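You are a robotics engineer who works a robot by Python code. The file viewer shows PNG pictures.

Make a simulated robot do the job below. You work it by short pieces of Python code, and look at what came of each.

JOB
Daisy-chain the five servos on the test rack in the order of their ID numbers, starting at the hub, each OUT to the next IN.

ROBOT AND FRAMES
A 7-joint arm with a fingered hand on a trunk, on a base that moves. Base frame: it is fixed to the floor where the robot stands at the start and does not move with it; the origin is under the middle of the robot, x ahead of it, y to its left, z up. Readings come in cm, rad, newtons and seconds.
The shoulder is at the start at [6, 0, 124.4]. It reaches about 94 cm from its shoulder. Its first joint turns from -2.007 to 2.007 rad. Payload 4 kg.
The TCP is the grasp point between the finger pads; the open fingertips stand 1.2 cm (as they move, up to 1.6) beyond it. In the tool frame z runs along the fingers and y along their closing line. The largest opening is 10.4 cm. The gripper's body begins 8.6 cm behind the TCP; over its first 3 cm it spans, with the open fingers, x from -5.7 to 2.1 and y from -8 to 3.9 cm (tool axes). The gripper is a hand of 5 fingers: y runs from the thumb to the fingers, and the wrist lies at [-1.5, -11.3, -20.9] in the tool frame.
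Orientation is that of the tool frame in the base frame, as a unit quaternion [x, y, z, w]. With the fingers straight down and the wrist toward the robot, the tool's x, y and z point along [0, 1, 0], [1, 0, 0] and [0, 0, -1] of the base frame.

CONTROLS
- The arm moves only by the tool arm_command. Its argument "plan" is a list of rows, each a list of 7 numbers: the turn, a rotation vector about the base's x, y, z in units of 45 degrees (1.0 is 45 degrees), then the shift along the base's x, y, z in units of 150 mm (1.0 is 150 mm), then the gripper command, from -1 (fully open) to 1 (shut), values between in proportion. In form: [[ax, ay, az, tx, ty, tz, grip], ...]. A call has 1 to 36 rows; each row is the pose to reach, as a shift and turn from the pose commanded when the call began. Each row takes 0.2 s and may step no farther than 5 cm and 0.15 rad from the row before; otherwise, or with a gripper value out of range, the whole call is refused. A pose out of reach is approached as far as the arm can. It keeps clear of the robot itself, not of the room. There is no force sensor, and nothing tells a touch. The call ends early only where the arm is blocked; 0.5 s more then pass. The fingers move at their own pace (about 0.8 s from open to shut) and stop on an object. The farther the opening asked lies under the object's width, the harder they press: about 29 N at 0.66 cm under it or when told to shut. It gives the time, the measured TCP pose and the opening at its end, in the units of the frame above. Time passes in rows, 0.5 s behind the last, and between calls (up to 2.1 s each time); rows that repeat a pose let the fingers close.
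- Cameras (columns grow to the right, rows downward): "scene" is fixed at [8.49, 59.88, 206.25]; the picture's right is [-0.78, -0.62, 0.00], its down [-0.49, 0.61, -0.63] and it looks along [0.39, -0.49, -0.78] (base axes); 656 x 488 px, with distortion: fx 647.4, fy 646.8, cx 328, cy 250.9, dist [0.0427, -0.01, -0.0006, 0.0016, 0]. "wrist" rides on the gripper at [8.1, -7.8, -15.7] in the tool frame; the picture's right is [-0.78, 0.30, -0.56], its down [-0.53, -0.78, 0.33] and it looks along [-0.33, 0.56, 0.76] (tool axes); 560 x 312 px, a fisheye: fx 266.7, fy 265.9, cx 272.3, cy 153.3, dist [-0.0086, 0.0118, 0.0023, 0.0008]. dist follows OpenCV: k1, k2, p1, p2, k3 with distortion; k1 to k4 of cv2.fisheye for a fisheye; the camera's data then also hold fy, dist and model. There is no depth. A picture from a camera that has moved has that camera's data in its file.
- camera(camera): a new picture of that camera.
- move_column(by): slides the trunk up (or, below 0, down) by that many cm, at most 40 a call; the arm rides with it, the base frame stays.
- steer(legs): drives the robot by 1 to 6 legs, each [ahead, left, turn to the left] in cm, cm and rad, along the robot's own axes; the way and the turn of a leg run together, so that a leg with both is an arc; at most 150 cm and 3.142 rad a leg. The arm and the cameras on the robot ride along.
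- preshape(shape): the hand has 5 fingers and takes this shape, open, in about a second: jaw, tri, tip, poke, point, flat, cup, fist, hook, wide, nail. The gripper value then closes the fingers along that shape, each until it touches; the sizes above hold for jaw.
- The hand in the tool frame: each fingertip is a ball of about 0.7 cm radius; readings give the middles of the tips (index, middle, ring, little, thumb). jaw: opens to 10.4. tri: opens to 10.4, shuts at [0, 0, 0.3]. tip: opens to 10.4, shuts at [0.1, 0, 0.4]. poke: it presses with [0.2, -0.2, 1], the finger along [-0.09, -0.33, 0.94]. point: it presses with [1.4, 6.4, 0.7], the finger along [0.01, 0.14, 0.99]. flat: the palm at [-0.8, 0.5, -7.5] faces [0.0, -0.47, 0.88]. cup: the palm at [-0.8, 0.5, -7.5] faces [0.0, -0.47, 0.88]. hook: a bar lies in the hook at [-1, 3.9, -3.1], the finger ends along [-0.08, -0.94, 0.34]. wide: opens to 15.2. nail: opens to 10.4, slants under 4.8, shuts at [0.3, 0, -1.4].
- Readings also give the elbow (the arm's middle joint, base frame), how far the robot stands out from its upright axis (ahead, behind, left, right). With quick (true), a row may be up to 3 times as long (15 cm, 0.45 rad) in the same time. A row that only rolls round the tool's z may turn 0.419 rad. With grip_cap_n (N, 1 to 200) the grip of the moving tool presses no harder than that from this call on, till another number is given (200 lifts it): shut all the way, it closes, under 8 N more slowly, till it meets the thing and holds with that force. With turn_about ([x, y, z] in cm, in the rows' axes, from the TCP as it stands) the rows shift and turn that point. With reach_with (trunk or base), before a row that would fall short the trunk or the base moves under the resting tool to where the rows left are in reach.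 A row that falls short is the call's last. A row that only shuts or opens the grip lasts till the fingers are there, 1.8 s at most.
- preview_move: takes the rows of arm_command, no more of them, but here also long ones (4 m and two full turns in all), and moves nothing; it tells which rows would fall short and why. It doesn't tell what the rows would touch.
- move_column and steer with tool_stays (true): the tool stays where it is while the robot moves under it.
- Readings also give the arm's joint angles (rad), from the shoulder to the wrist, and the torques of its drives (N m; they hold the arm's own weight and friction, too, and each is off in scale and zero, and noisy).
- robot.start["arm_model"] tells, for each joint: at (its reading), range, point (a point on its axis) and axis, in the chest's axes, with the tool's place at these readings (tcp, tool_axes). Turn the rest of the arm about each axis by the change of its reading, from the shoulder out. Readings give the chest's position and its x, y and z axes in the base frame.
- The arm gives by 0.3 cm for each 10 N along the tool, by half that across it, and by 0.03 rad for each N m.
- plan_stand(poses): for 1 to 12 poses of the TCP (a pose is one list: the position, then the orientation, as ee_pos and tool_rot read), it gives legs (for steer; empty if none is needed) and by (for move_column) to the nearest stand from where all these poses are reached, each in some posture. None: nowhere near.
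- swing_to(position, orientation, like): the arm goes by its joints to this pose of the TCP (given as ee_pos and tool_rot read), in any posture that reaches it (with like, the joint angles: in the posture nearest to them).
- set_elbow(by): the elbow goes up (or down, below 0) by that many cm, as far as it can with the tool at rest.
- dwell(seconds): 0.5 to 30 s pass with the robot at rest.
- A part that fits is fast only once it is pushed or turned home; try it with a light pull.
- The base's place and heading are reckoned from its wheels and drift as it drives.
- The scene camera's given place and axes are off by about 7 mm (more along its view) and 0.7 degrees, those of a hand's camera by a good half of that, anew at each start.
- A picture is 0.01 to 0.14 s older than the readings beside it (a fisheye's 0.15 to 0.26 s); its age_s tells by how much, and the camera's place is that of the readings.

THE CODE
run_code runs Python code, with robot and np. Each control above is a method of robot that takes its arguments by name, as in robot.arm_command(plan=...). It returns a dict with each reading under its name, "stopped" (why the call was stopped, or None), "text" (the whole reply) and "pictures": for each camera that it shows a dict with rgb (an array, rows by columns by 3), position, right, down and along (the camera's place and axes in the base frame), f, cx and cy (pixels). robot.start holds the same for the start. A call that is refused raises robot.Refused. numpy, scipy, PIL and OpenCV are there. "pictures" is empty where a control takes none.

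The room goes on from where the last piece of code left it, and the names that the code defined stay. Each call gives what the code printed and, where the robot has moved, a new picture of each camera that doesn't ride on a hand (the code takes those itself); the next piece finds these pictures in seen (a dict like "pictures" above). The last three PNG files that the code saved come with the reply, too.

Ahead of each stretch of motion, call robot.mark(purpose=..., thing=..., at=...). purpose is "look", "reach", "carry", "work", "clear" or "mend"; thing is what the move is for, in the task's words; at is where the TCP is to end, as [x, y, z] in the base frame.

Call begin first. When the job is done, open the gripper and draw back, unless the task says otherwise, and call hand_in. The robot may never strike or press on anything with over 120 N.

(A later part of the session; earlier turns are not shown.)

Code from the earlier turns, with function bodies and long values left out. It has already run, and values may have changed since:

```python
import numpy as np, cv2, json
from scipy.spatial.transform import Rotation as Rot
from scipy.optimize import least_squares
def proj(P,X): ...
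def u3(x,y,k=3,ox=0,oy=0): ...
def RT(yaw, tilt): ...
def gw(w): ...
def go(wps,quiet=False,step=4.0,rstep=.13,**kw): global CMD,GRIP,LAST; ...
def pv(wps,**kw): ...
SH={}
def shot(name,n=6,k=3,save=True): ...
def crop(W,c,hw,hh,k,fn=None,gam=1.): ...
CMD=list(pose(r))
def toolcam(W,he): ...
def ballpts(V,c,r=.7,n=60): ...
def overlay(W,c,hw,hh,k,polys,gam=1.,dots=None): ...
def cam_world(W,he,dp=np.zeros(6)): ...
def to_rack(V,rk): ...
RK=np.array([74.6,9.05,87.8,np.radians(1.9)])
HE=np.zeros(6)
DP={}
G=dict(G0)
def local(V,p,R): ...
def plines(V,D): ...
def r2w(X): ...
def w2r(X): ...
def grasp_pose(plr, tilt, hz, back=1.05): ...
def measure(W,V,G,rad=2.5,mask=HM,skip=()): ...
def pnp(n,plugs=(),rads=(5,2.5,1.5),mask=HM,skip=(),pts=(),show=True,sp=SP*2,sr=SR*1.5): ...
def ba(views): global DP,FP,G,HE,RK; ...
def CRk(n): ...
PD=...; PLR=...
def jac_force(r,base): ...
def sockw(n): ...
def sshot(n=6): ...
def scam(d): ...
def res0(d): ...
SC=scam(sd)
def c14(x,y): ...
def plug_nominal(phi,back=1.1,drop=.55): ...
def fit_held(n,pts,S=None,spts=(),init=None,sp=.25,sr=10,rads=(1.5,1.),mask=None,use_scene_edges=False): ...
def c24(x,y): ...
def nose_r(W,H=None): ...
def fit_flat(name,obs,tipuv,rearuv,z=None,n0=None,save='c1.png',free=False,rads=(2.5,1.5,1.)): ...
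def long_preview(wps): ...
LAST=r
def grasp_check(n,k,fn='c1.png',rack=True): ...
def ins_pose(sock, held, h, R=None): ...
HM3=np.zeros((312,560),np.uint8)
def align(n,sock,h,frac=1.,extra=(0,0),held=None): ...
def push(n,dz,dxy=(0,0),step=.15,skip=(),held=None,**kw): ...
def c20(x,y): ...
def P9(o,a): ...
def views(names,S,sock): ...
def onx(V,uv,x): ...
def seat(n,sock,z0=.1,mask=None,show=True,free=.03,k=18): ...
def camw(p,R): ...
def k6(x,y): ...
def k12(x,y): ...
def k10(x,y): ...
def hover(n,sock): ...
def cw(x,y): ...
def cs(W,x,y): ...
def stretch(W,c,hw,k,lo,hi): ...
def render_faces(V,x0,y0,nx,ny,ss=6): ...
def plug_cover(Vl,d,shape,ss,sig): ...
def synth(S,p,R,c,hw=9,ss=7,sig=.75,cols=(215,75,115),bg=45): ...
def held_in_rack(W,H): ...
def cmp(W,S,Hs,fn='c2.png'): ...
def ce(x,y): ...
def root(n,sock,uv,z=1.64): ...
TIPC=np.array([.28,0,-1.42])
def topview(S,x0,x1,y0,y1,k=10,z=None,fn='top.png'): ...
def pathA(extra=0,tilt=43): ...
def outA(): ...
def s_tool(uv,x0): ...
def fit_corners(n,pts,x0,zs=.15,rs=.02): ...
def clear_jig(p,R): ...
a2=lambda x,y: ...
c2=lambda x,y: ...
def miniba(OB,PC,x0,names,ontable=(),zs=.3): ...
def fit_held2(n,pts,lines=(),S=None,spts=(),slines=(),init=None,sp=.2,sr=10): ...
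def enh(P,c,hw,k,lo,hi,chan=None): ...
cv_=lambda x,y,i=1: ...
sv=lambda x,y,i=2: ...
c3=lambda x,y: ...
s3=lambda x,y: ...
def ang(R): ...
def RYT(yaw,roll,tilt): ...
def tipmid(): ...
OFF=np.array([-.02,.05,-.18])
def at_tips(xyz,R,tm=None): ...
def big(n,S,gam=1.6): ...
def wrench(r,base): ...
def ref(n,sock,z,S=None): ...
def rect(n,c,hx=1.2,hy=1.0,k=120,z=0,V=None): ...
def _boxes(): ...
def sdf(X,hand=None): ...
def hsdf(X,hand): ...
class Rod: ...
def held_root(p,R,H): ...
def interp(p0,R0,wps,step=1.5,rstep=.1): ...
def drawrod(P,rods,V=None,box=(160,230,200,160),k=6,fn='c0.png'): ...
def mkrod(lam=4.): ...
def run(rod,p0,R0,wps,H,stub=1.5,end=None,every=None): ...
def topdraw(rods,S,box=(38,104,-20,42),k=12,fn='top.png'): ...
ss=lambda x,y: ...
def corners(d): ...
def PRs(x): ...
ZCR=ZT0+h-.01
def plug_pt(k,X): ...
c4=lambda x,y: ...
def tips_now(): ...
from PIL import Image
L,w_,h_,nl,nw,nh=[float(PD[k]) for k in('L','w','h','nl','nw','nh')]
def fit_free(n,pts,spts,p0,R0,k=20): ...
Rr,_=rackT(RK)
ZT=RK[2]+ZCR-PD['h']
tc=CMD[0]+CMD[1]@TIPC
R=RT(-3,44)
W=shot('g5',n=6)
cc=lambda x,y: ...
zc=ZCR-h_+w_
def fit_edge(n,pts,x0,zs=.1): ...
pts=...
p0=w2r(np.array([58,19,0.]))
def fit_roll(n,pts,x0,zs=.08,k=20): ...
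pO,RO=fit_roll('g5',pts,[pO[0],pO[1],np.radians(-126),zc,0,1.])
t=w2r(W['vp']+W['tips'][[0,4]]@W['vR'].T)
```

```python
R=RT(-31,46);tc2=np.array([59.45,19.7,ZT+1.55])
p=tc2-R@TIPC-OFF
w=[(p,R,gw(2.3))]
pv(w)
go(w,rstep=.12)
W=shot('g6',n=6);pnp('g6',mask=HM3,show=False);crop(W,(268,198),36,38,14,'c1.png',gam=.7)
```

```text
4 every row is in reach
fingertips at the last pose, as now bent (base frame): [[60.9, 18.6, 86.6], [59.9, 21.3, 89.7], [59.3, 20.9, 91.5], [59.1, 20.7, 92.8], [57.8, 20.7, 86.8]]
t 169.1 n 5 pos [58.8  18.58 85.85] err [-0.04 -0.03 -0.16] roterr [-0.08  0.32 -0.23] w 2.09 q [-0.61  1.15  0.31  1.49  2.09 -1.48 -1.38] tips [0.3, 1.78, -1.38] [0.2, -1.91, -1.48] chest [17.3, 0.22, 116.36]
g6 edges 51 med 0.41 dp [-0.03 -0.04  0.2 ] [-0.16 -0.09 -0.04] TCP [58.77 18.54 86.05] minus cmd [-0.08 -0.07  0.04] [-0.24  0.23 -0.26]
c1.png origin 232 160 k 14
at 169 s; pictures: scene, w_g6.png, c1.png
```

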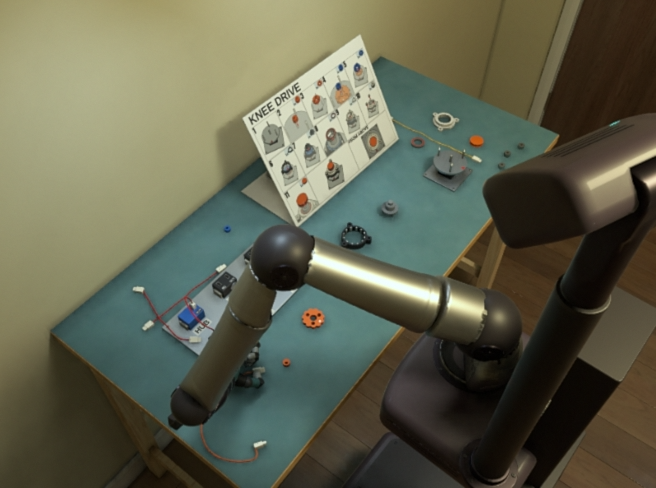

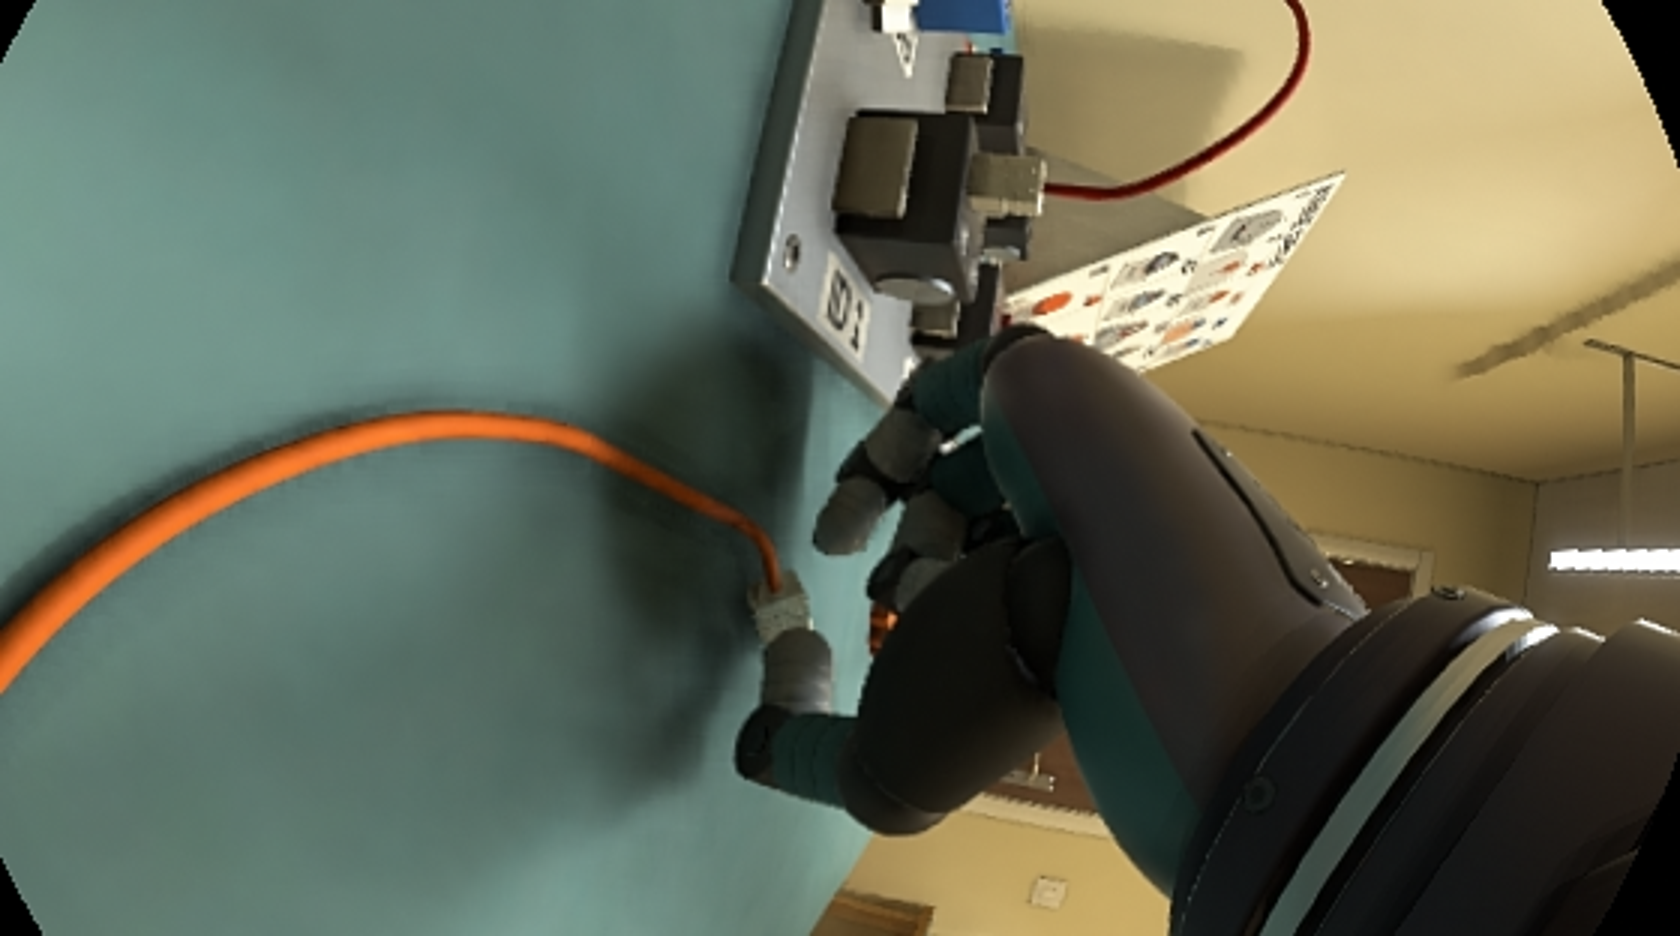

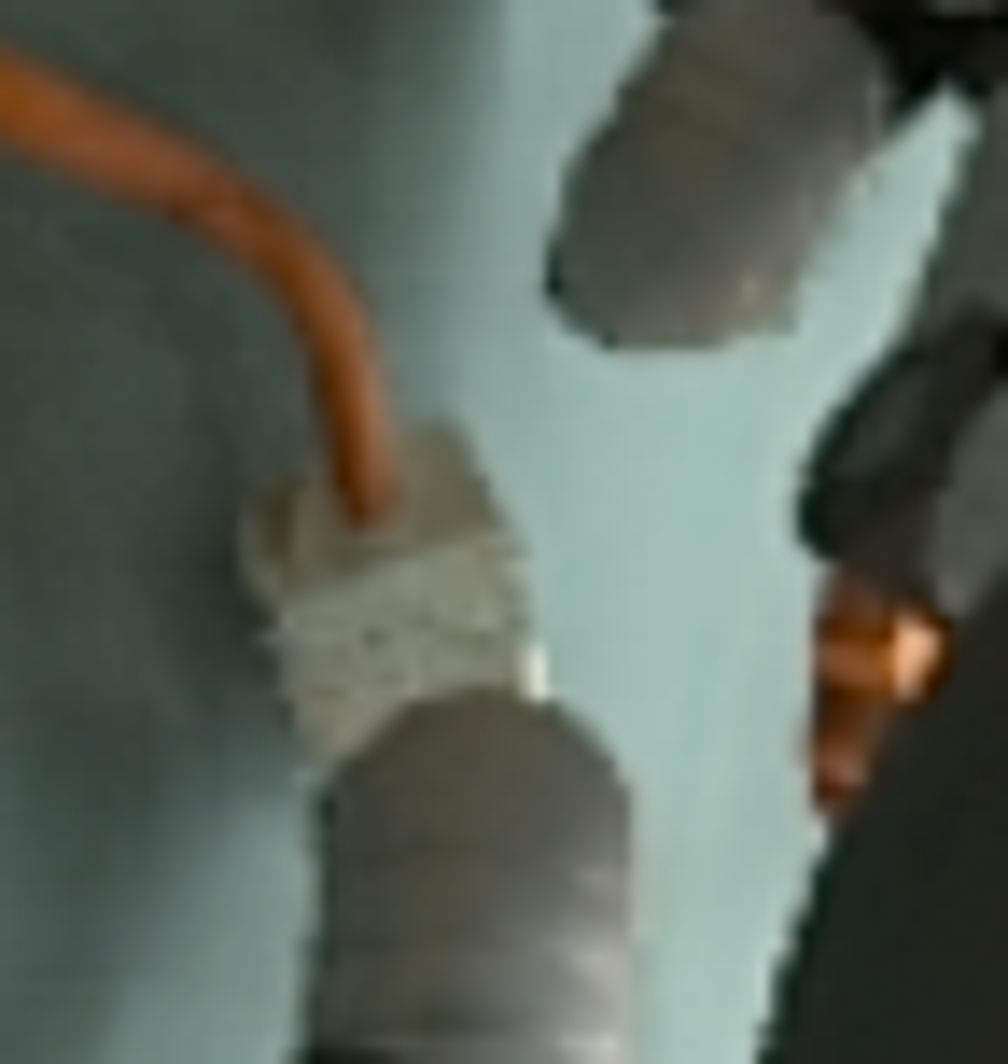

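```python
pts=[((-L,w_,h_),cc(505,535)),((-L,-w_,h_),cc(278,612)),((-L,-w_,-h_),cc(235,505)),((-L,w_,-h_),cc(452,420)),((-L,0,0),cc(368,520)),((0,-w_,h_),cc(318,775))]
pO,RO=fit_roll('g6',pts,[pO[0],pO[1],np.radians(-126),zc,0,1.])
t=w2r(W['vp']+W['tips'][[0,4]]@W['vR'].T);print((t-pO)@RO, r2w(t))
```

```text
res [-0.   0.4 -0.1 -0.2  0.2  0.3 -0.3 -0.5  0.1  0.6 -0.1 -0.3  0.2  0. ] world [58.21 18.36 85.76] psi -126.62428657831587 pitch roll [ 1.84 50.54]
[[-1.88  2.01 -0.93]
 [-1.54 -0.2   2.01]] [[60.91 18.65 86.78]
 [57.76 20.57 86.93]]
at 169 s; pictures: c1.png
```

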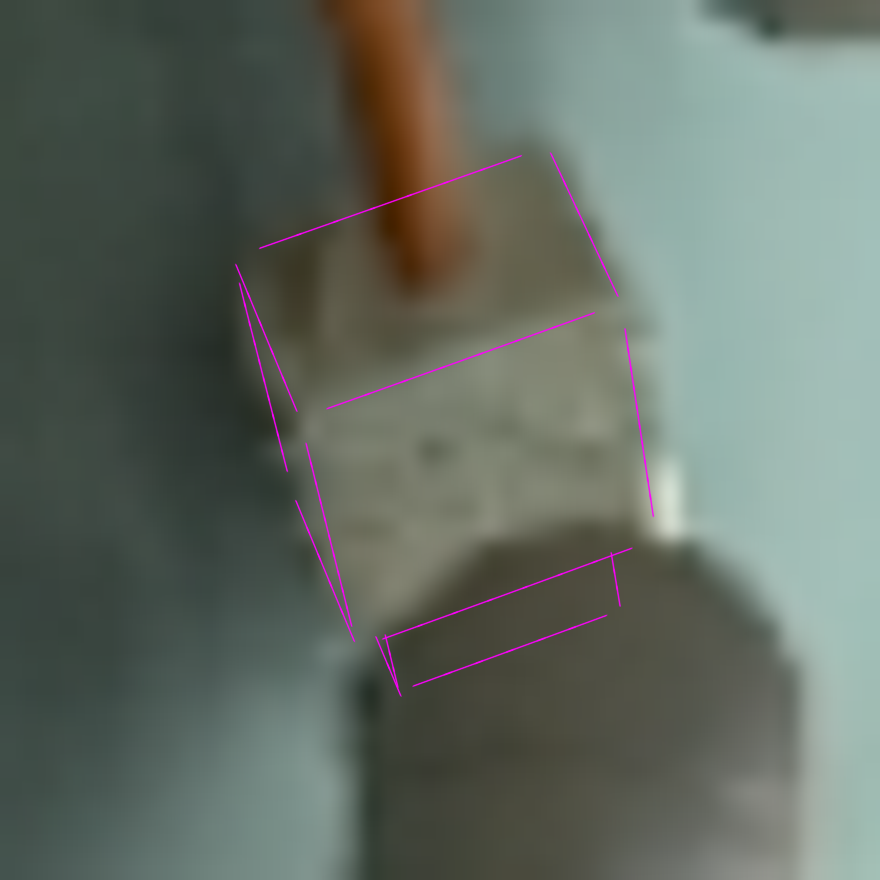

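```python
W=shot('g6b',n=6,save=False);crop(W,(268,198),36,38,14,'c1.png',gam=.7)
pnp('g6b',mask=HM3,show=True)
```

```text
c1.png origin 232 160 k 14
g6b edges 49 med 0.38 dp [-0.1  -0.06  0.19] [-0.15 -0.12 -0.04] TCP [58.7  18.52 86.04] minus cmd [-0.14 -0.09  0.03] [-0.23  0.2  -0.27]
at 169 s; pictures: c1.png, d.png
```

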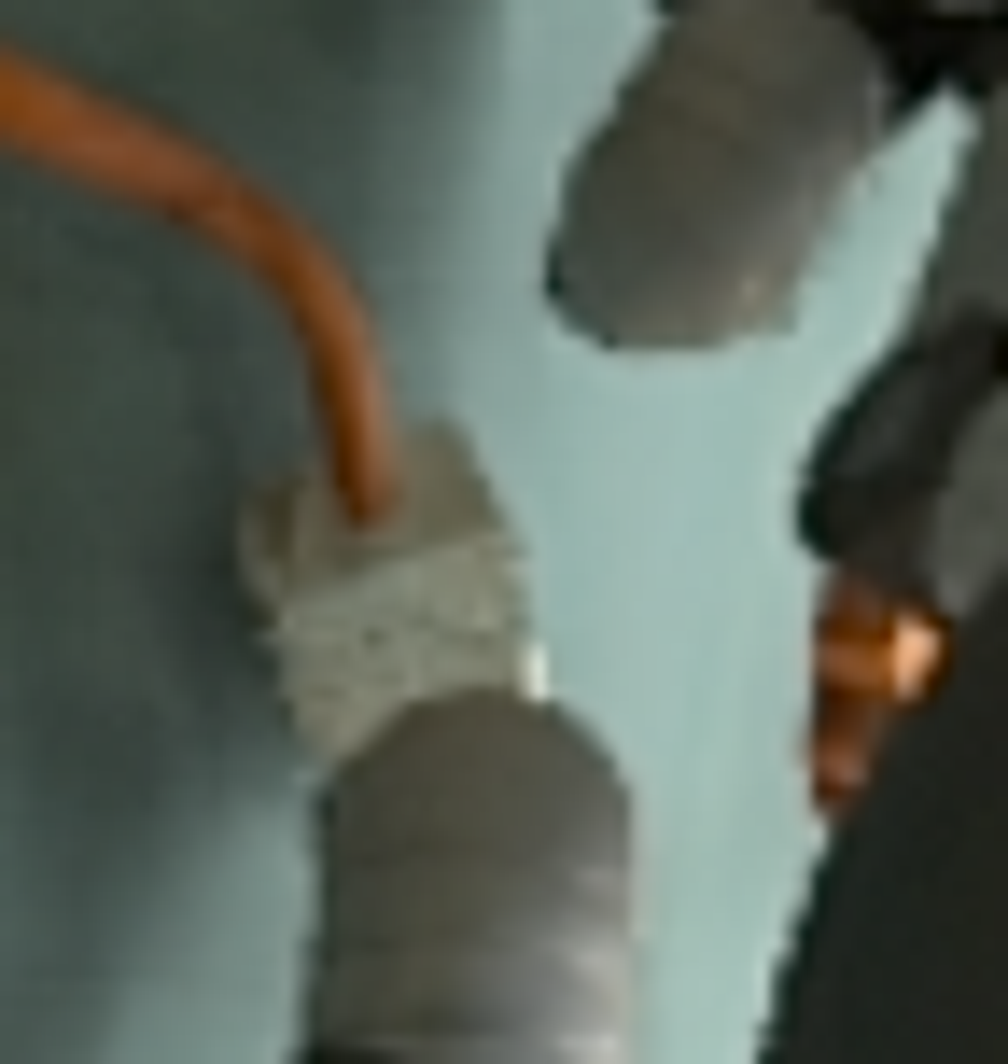

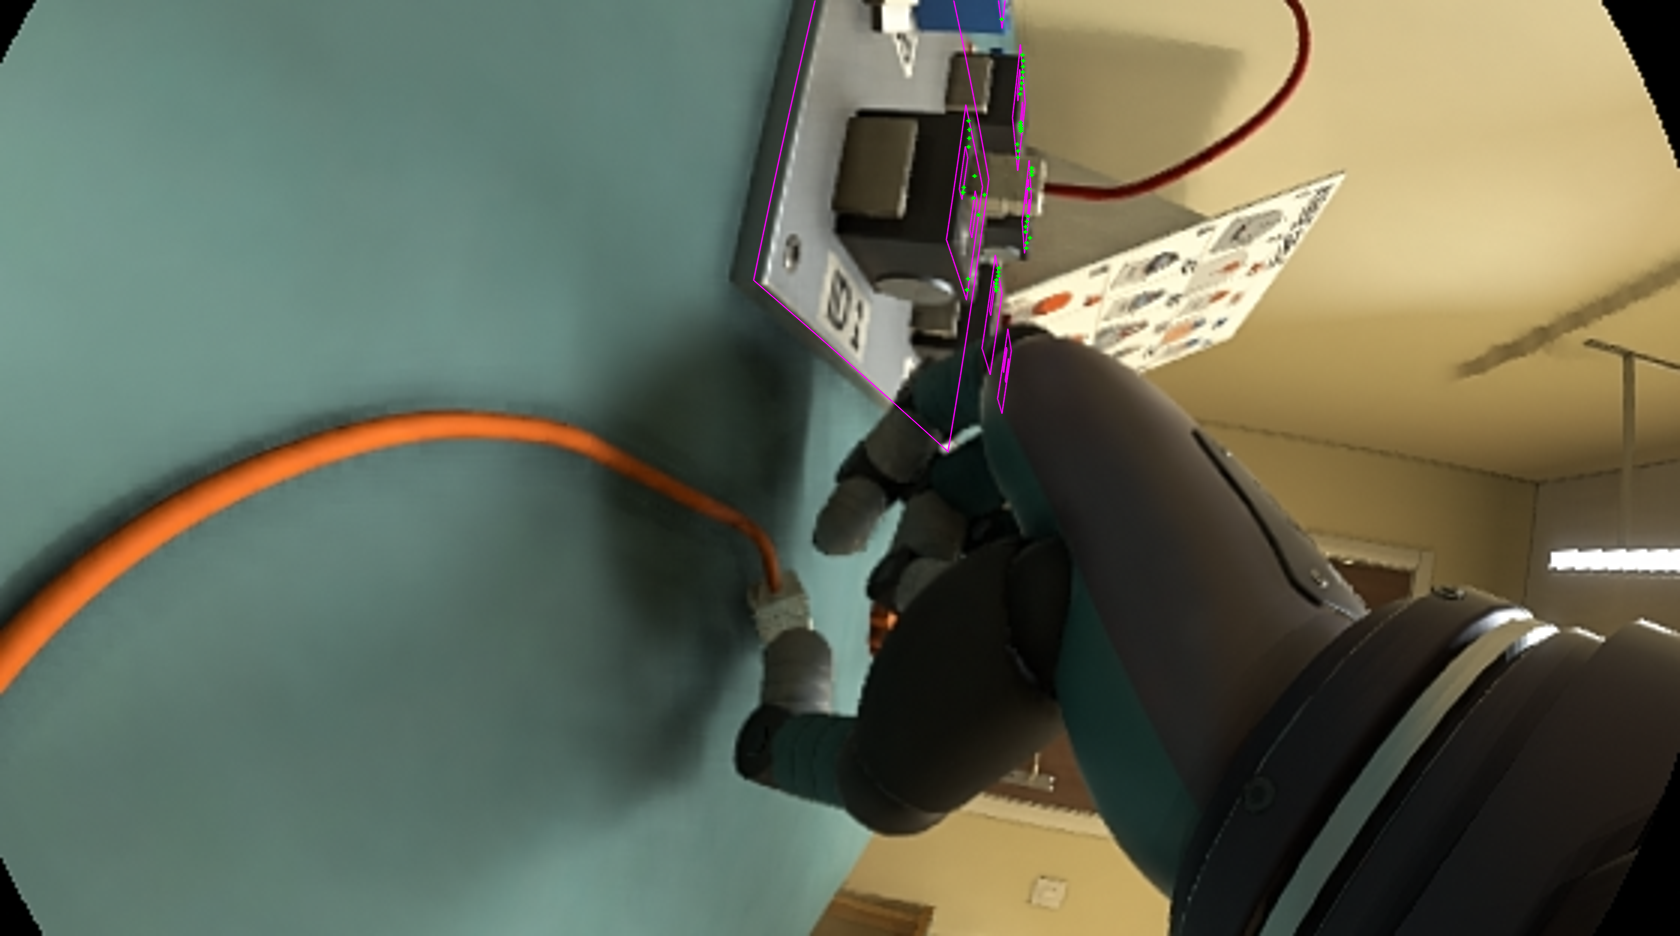

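```python
def setdp(n,d=(0,0,-.1)):
    W=SH[n];DP[n]=np.r_[d,0,0,0];W['vp']=W['tp']+np.array(d,float);W['vR']=W['tR']
def pnp_pts(n,P,sp=.15,sr=.25):
    W=SH[n]
    s=least_squares(lambda d:np.concatenate([(d[:3]-[0,0,-.08])/sp,d[3:]/np.radians(sr)]+[(proj(to_rack(cam_world(W,HE,d),RK),np.array(x,float))[0]-uv)/.6 for x,uv in P]),np.zeros(6))
    d=s.x;DP[n]=d;W['vp']=W['tp']+d[:3];W['vR']=Rot.from_rotvec(d[3:]).as_matrix()@W['tR'];print(n,'dp',d[:3],np.degrees(d[3:]),'res',s.fun[6:].round(1),'minus cmd',W['vp']-W['cmd'][0])
f3=lambda x,y:np.array([(x+.5)/3-.5,(y+.5)/3-.5])
pnp_pts('g6',[((G['pf'],G['pl'],G['pz']),f3(763,286)),((-4.5+G['uf'],G['cp']+G['hv'],0),f3(957,243)),((-4.5+G['ub'],G['cp']+G['hv'],0),f3(973,114))])
pO,RO=fit_roll('g6',pts,[pO[0],pO[1],np.radians(-126),zc,0,1.]);W=SH['g6']
t=w2r(W['vp']+W['tips'][[0,4]]@W['vR'].T);print((t-pO)@RO, r2w(t)-[0,0,ZT])
nd=(Rr@RO[:,0])*[1,1,0];nd/=np.linalg.norm(nd);ld_=np.cross([0,0,1.],nd);print(nd,ld_,(r2w(t)-r2w(pO))@np.c_[nd,ld_])
```

```text
g6 dp [-0.02  0.06 -0.01] [ 0.03 -0.04  0.11] res [ 0.6  0.1 -1.1  1.4  0.6 -1.7] minus cmd [-0.06  0.03 -0.16]
res [-0.7  0.3  0.3 -0.1 -0.2  0.7 -0.7 -0.6  0.5  0.1 -0.1 -0.4  0.5  0.4] world [58.29 18.87 85.7 ] psi -125.64073498817012 pitch roll [ 1.53 51.03]
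[[-1.47  2.04 -1.2 ]
 [-1.18 -0.14  1.76]] [[60.93 18.75  1.51]
 [57.77 20.66  1.67]]
[-0.58 -0.81 -0.  ] [ 0.81 -0.58  0.  ] [[-1.44  2.22]
 [-1.16 -1.46]]
at 169 s; pictures: c1.png
```

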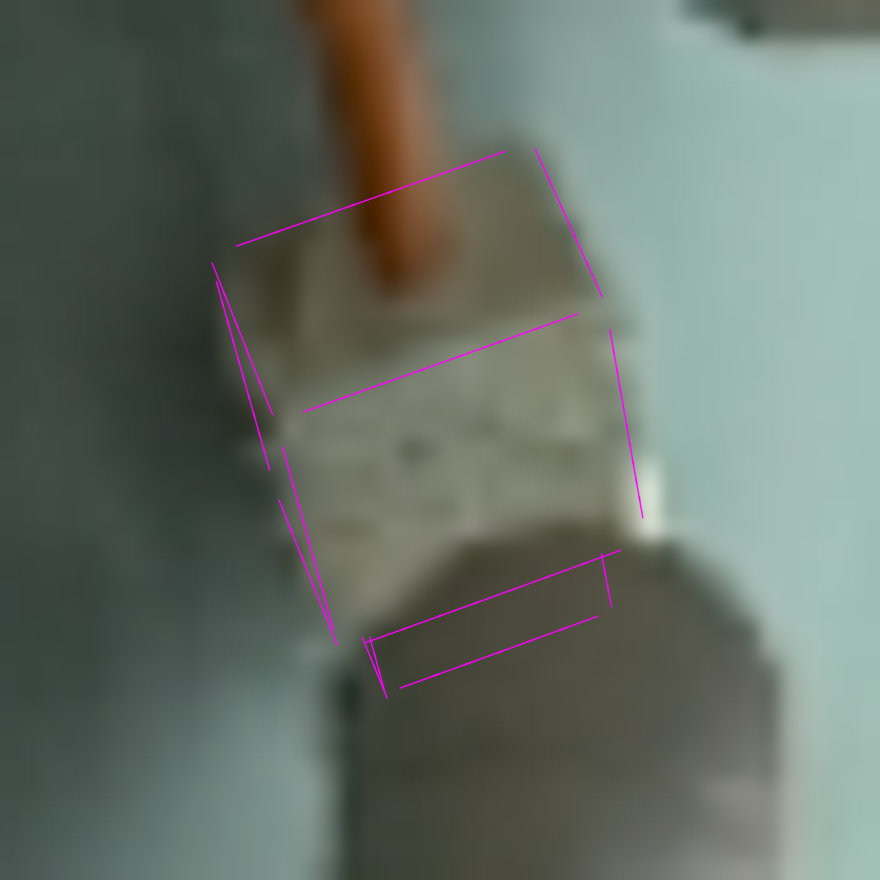

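```python
TQ=LAST['joint torques']
go([(CMD[0]+1.1*ld_+.25*nd+[0,0,-.12],None,gw(.3),.4)],grip_cap_n=2)
print(jac_force(LAST,TQ))
W=shot('g7',n=6);crop(W,(268,198),36,38,14,'c1.png',gam=.7)
```

```text
t 170.3 n 3 pos [59.57 17.79 85.79] err [-0.02  0.03 -0.1 ] roterr [-0.08  0.32 -0.23] w 1.19 q [-0.59  1.15  0.3   1.49  2.08 -1.46 -1.39] tips [0.4, 1.1, -1.44] [0.24, -1.44, -1.58] chest [17.28, 0.22, 116.37]
[-0.48 -0.24  0.58]
c1.png origin 232 160 k 14
at 171 s; pictures: scene, w_g7.png, c1.png
```

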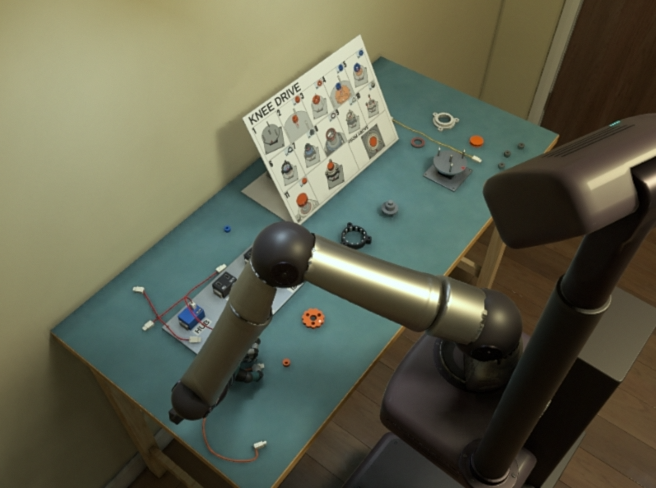

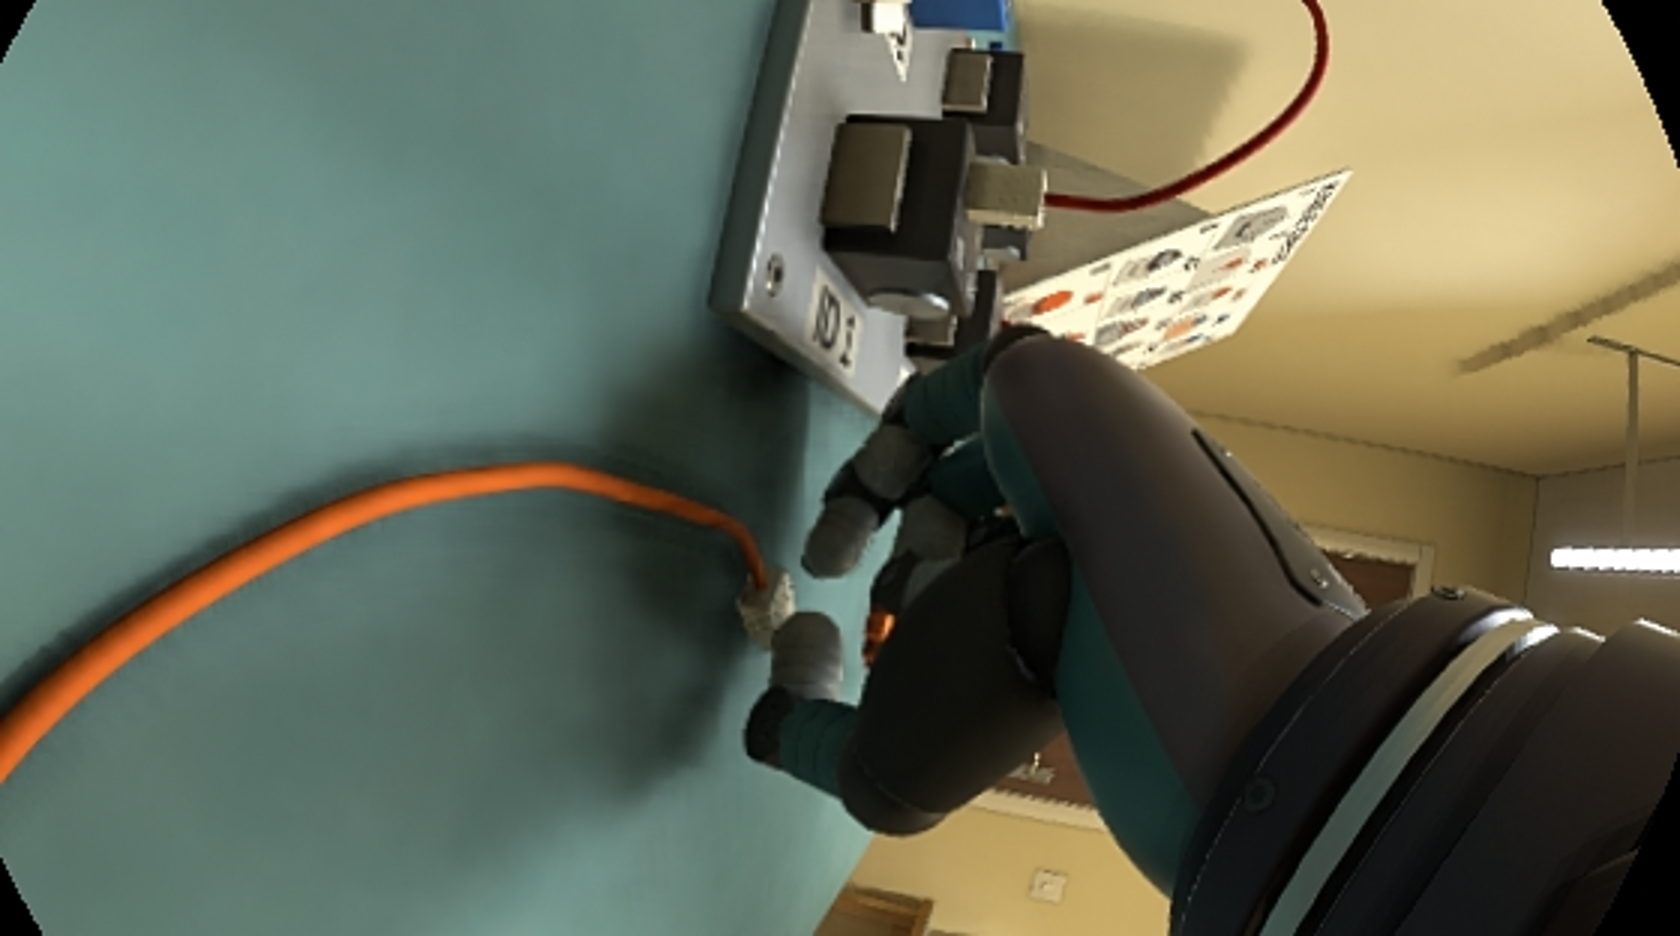

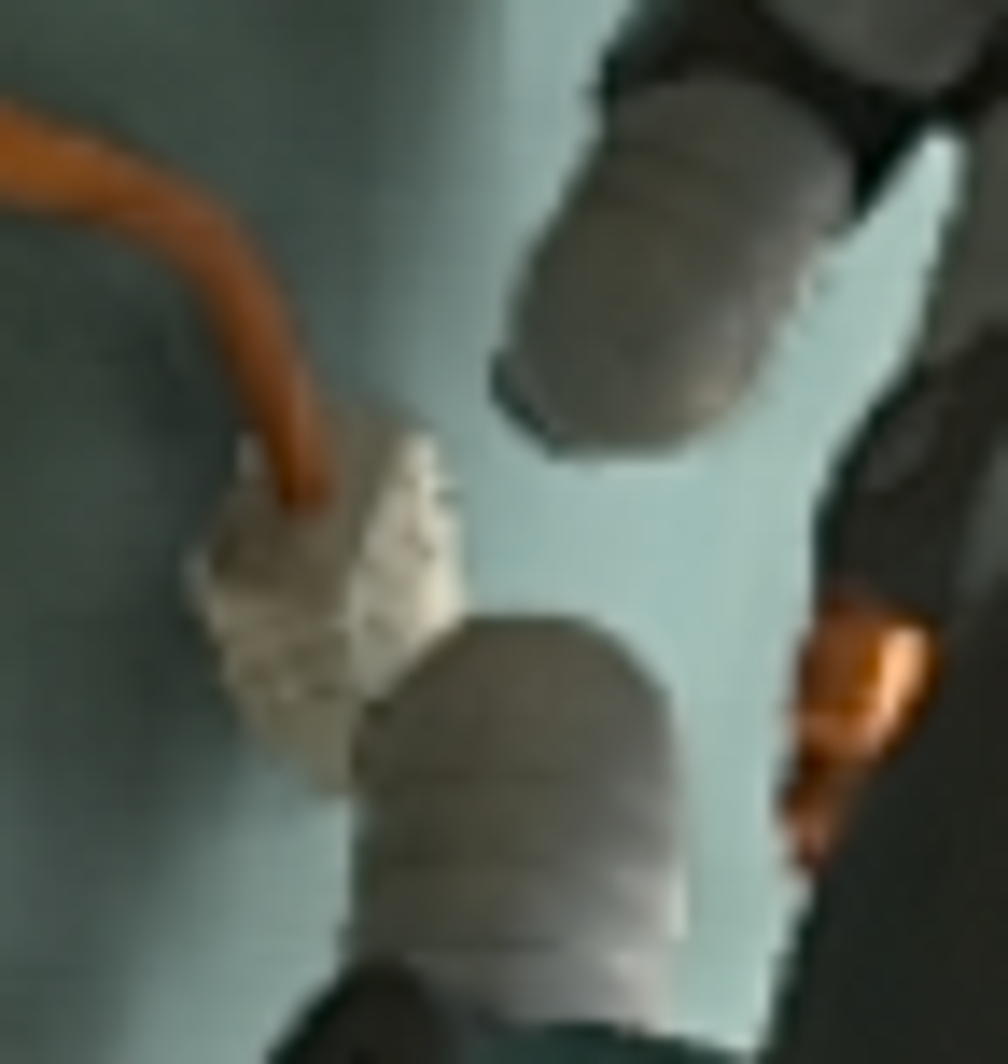

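```python
pnp_pts('g7',[((G['pf'],G['pl'],G['pz']),f3(743,314)),((-4.5+G['uf'],G['cp']+G['hv'],0),f3(955,262)),((-4.5+G['ub'],G['cp']+G['hv'],0),f3(970,120))])
pts=[((-L,-w_,h_),cc(350,612)),((-L,w_,h_),cc(405,435)),((-L,-w_,-h_),cc(198,582)),((-L,0,0),cc(305,505)),((0,-w_,-h_),cc(255,745)),((0,w_,h_),cc(462,590))]
pO,RO=fit_roll('g7',pts,[pO[0],pO[1],np.radians(-126),ZCR,0,0.05]);W=SH['g7']
t=w2r(W['vp']+W['tips'][[0,4]]@W['vR'].T);print((t-pO)@RO, r2w(t)-[0,0,ZT])
```

```text
g7 dp [ 0.   -0.08 -0.1 ] [ 0.07 -0.11 -0.07] res [ 0.7 -0.5 -2.   1.2  1.2 -0.7] minus cmd [-0.02 -0.05 -0.2 ]
res [-1.4 -0.  -1.5  0.9  1.8 -2.3 -0.1  0.8  0.5 -0.3  0.2  0.9 -0.2  0.1] world [59.11 18.09 85.33] psi -125.40039509672162 pitch roll [-0.05 -0.94]
[[-1.35  1.59  1.09]
 [-1.16 -0.95  1.27]] [[61.2  18.26  1.33]
 [59.02 19.57  1.55]]
at 171 s; pictures: c1.png
```

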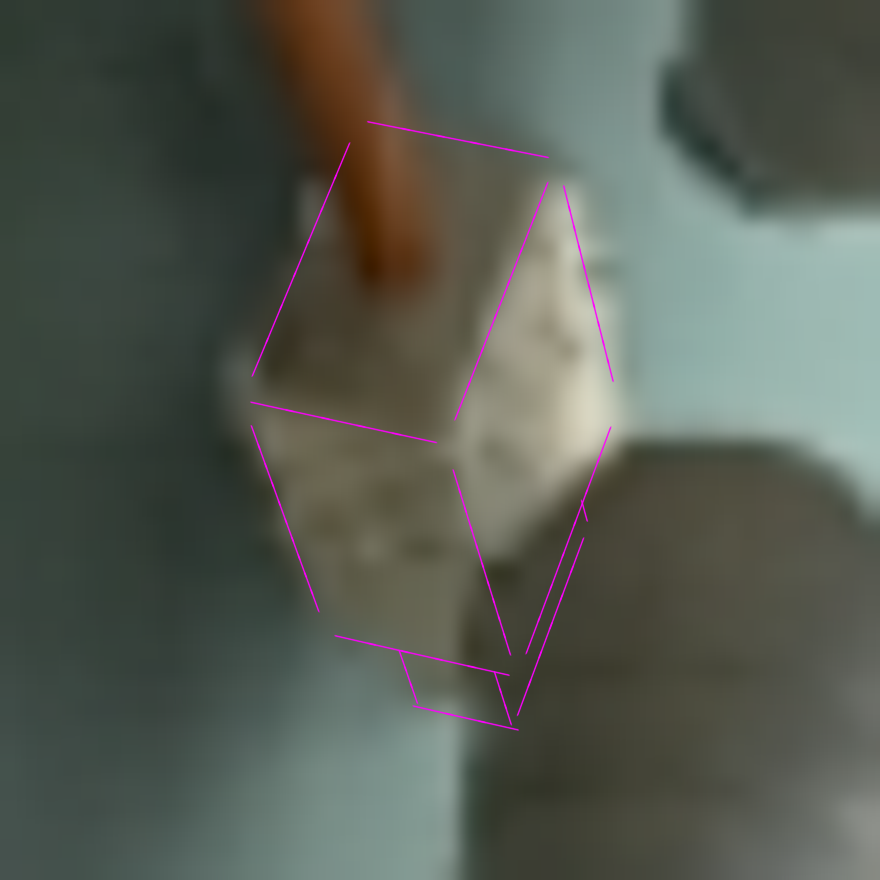

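```python
PLR['O1']=np.r_[pO[:2],ZCR,np.arctan2(RO[1,0],RO[0,0])]
p,R=grasp_pose(PLR['O1'],48,1.2,back=1.15);p=p-OFF
print(p-CMD[0])
robot.mark(purpose='reach',thing='orange lead plug',at=[float(x) for x in p-[0,0,.5]])
go([(CMD[0]*.5+p*.5+[0,0,.2],R,gw(2.1)),(p,R,None)],grip_cap_n=6)
TQ=LAST['joint torques']
W=shot('g8',n=6);S=sshot()
crop(W,(268,198),36,38,14,'c1.png',gam=.7)
c=proj(SC,PLR['O1'][:3])[0];crop(S,c,20,20,22,'b.png',gam=.6)
```

```text
[-0.52  0.2  -0.19]
t 171.6 n 2 pos [59.04 17.99 85.59] err [-0.04  0.02 -0.11] roterr [ 0.12 -0.    0.07] w 2.14 q [-0.59  1.18  0.31  1.44  2.13 -1.52 -1.4 ] tips [0.3, 1.7, -1.42] [0.32, -1.94, -1.47] chest [17.31, 0.22, 116.36]
c1.png origin 232 160 k 14
b.png origin 241 345 k 22
at 172 s; pictures: scene, w_g8.png, c1.png, b.png
```

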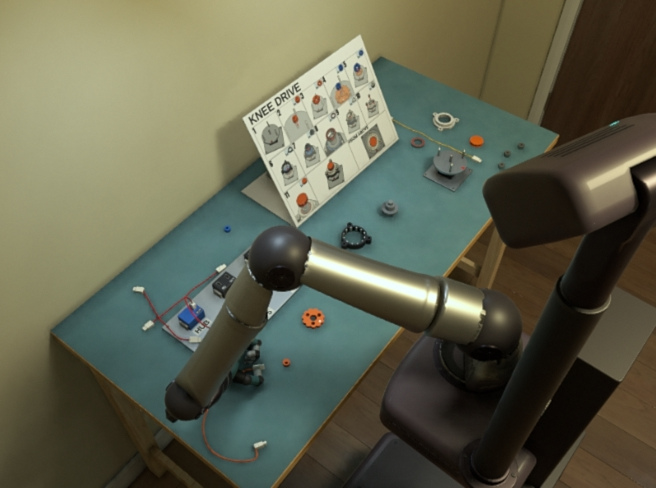

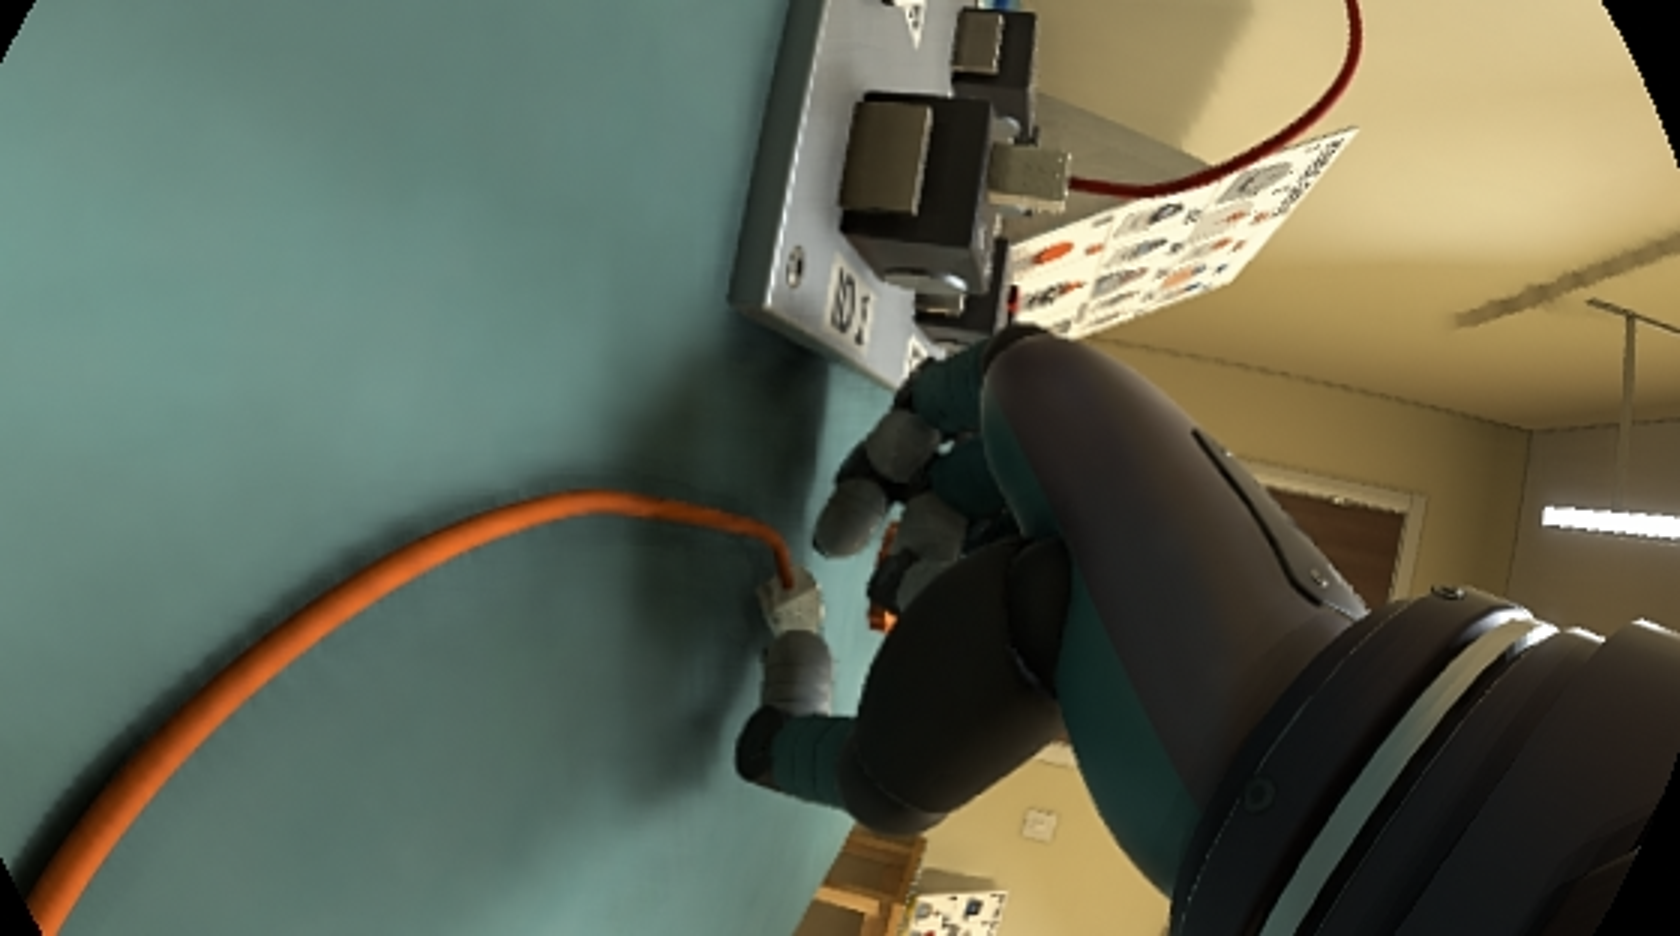

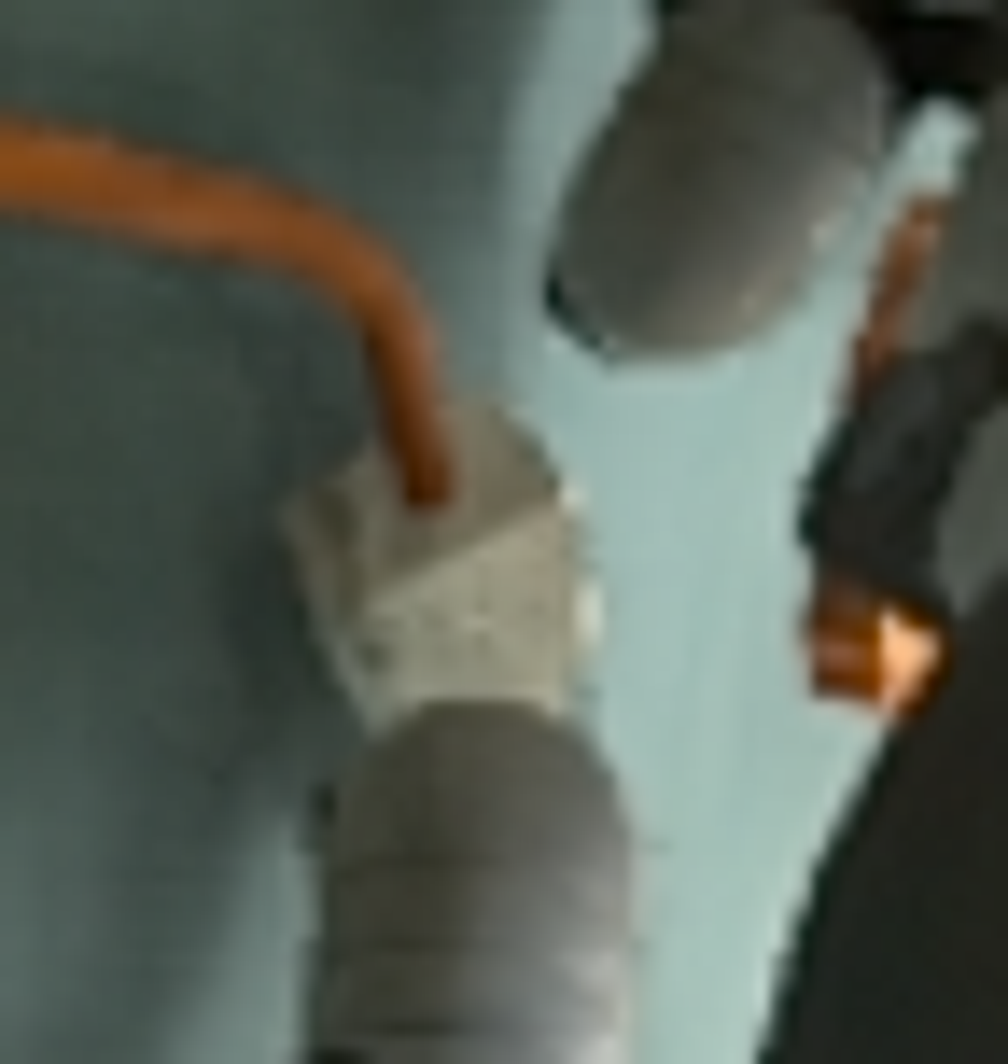

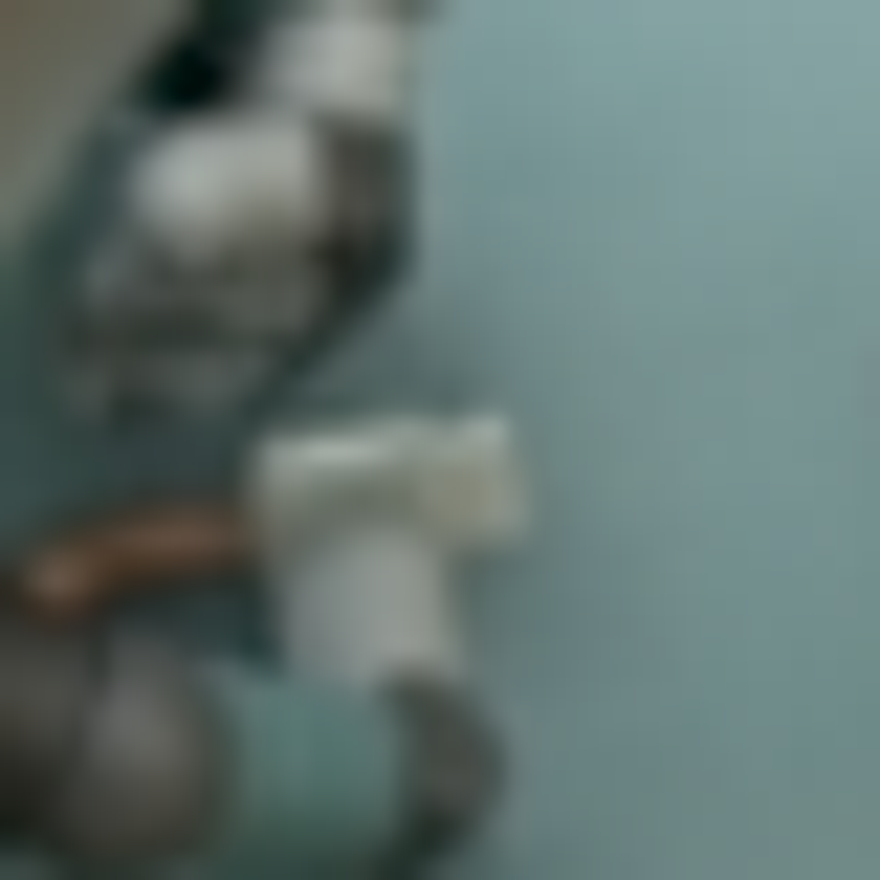

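```python
pnp_pts('g8',[((G['pf'],G['pl'],G['pz']),f3(764,314)),((-4.5+G['uf'],G['cp']+G['hv'],0),f3(978,245)),((-4.5+G['ub'],G['cp']+G['hv'],0),f3(992,100))])
def fit_roll2(n,pts,spts,x0,zs=.08,k=20,S=None):
    V=CRk(n)
    def PR(x): return np.r_[x[:2],x[3]],Rot.from_euler('ZYX',[x[2],x[4],x[5]]).as_matrix()
    def res(x):
        zz=ZCR-h_+abs(np.sin(x[5]))*w_+abs(np.cos(x[5]))*h_
        return np.concatenate([[(x[3]-zz)/zs,x[4]/.08]]+[(proj(local(V,*PR(x)),np.array(X,float))[0]-uv)/.5 for X,uv in pts]+[(proj(local(SC,*PR(x)),np.array(X,float))[0]-uv)/.5 for X,uv in spts])
    s=least_squares(res,x0)
    p,R=PR(s.x);print('res',s.fun.round(1),'world',r2w(p),'psi',np.degrees(s.x[2]+RK[3]),'pitch roll',np.degrees(s.x[4:]))
    W=SH[n];Vt=toolcam(W,HE);Vl=local(V,p,R);ims=[overlay(W,proj(Vl,[-.5,0,0])[0],22,22,k,plines(Vl,PD)+[ballpts(Vt,W['tips'][i]) for i in(0,4)],gam=.7)]
    t=w2r(W['vp']+W['tips'][[0,4]]@W['vR'].T)
    if S is not None:
        Vs=local(SC,p,R);ims.append(overlay(S,proj(Vs,[-.5,0,0])[0],11,11,2*k,plines(Vs,PD)+[ballpts(SC,x) for x in t],gam=.6))
    Image.fromarray(np.hstack(ims)).save('c1.png')
    nd=R[:,0]*[1,1,0];nd/=np.linalg.norm(nd);l=np.cross([0,0,1.],nd)
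    print('tips in plug',((t-p)@R).ravel(),'| along, lateral, height',np.c_[(t-p)@np.c_[nd,l],t[:,2]-ZCR+h_].ravel())
    return p,R
sc_=lambda x,y:u3(x,y,22,241,345)
pts=[((-L,w_,h_),cc(560,500)),((-L,-w_,h_),cc(348,612)),((-L,-w_,-h_),cc(280,510)),((-L,w_,-h_),cc(490,400)),((-L,0,0),cc(428,500))]
spts=[((-L,0,0),sc_(250,528)),((nl,0,0),sc_(515,480))]
pO,RO=fit_roll2('g8',pts,spts,[pO[0],pO[1],np.radians(-126),ZCR+.3,0,.7],S=S)
```

```text
g8 dp [ 0.01 -0.17 -0.17] [ 0.11 -0.22 -0.26] res [ 1.  -1.9 -2.5  3.2  1.2 -1.1] minus cmd [-0.03 -0.15 -0.28]
res [ 0.2 -0.4  1.3 -0.3 -0.1  0.5 -0.7 -0.3  0.4 -0.7 -0.9  0.5  1.1 -0.2 -0.3  0.6] world [58.77 18.67 85.75] psi -131.42308847952899 pitch roll [-1.93 42.24]
tips in plug [-0.95  2.02 -1.25 -0.63 -0.66  1.19] | along, lateral, height [-0.97  2.34  1.09 -0.65 -1.29  1.11]
at 172 s; pictures: c1.png
```

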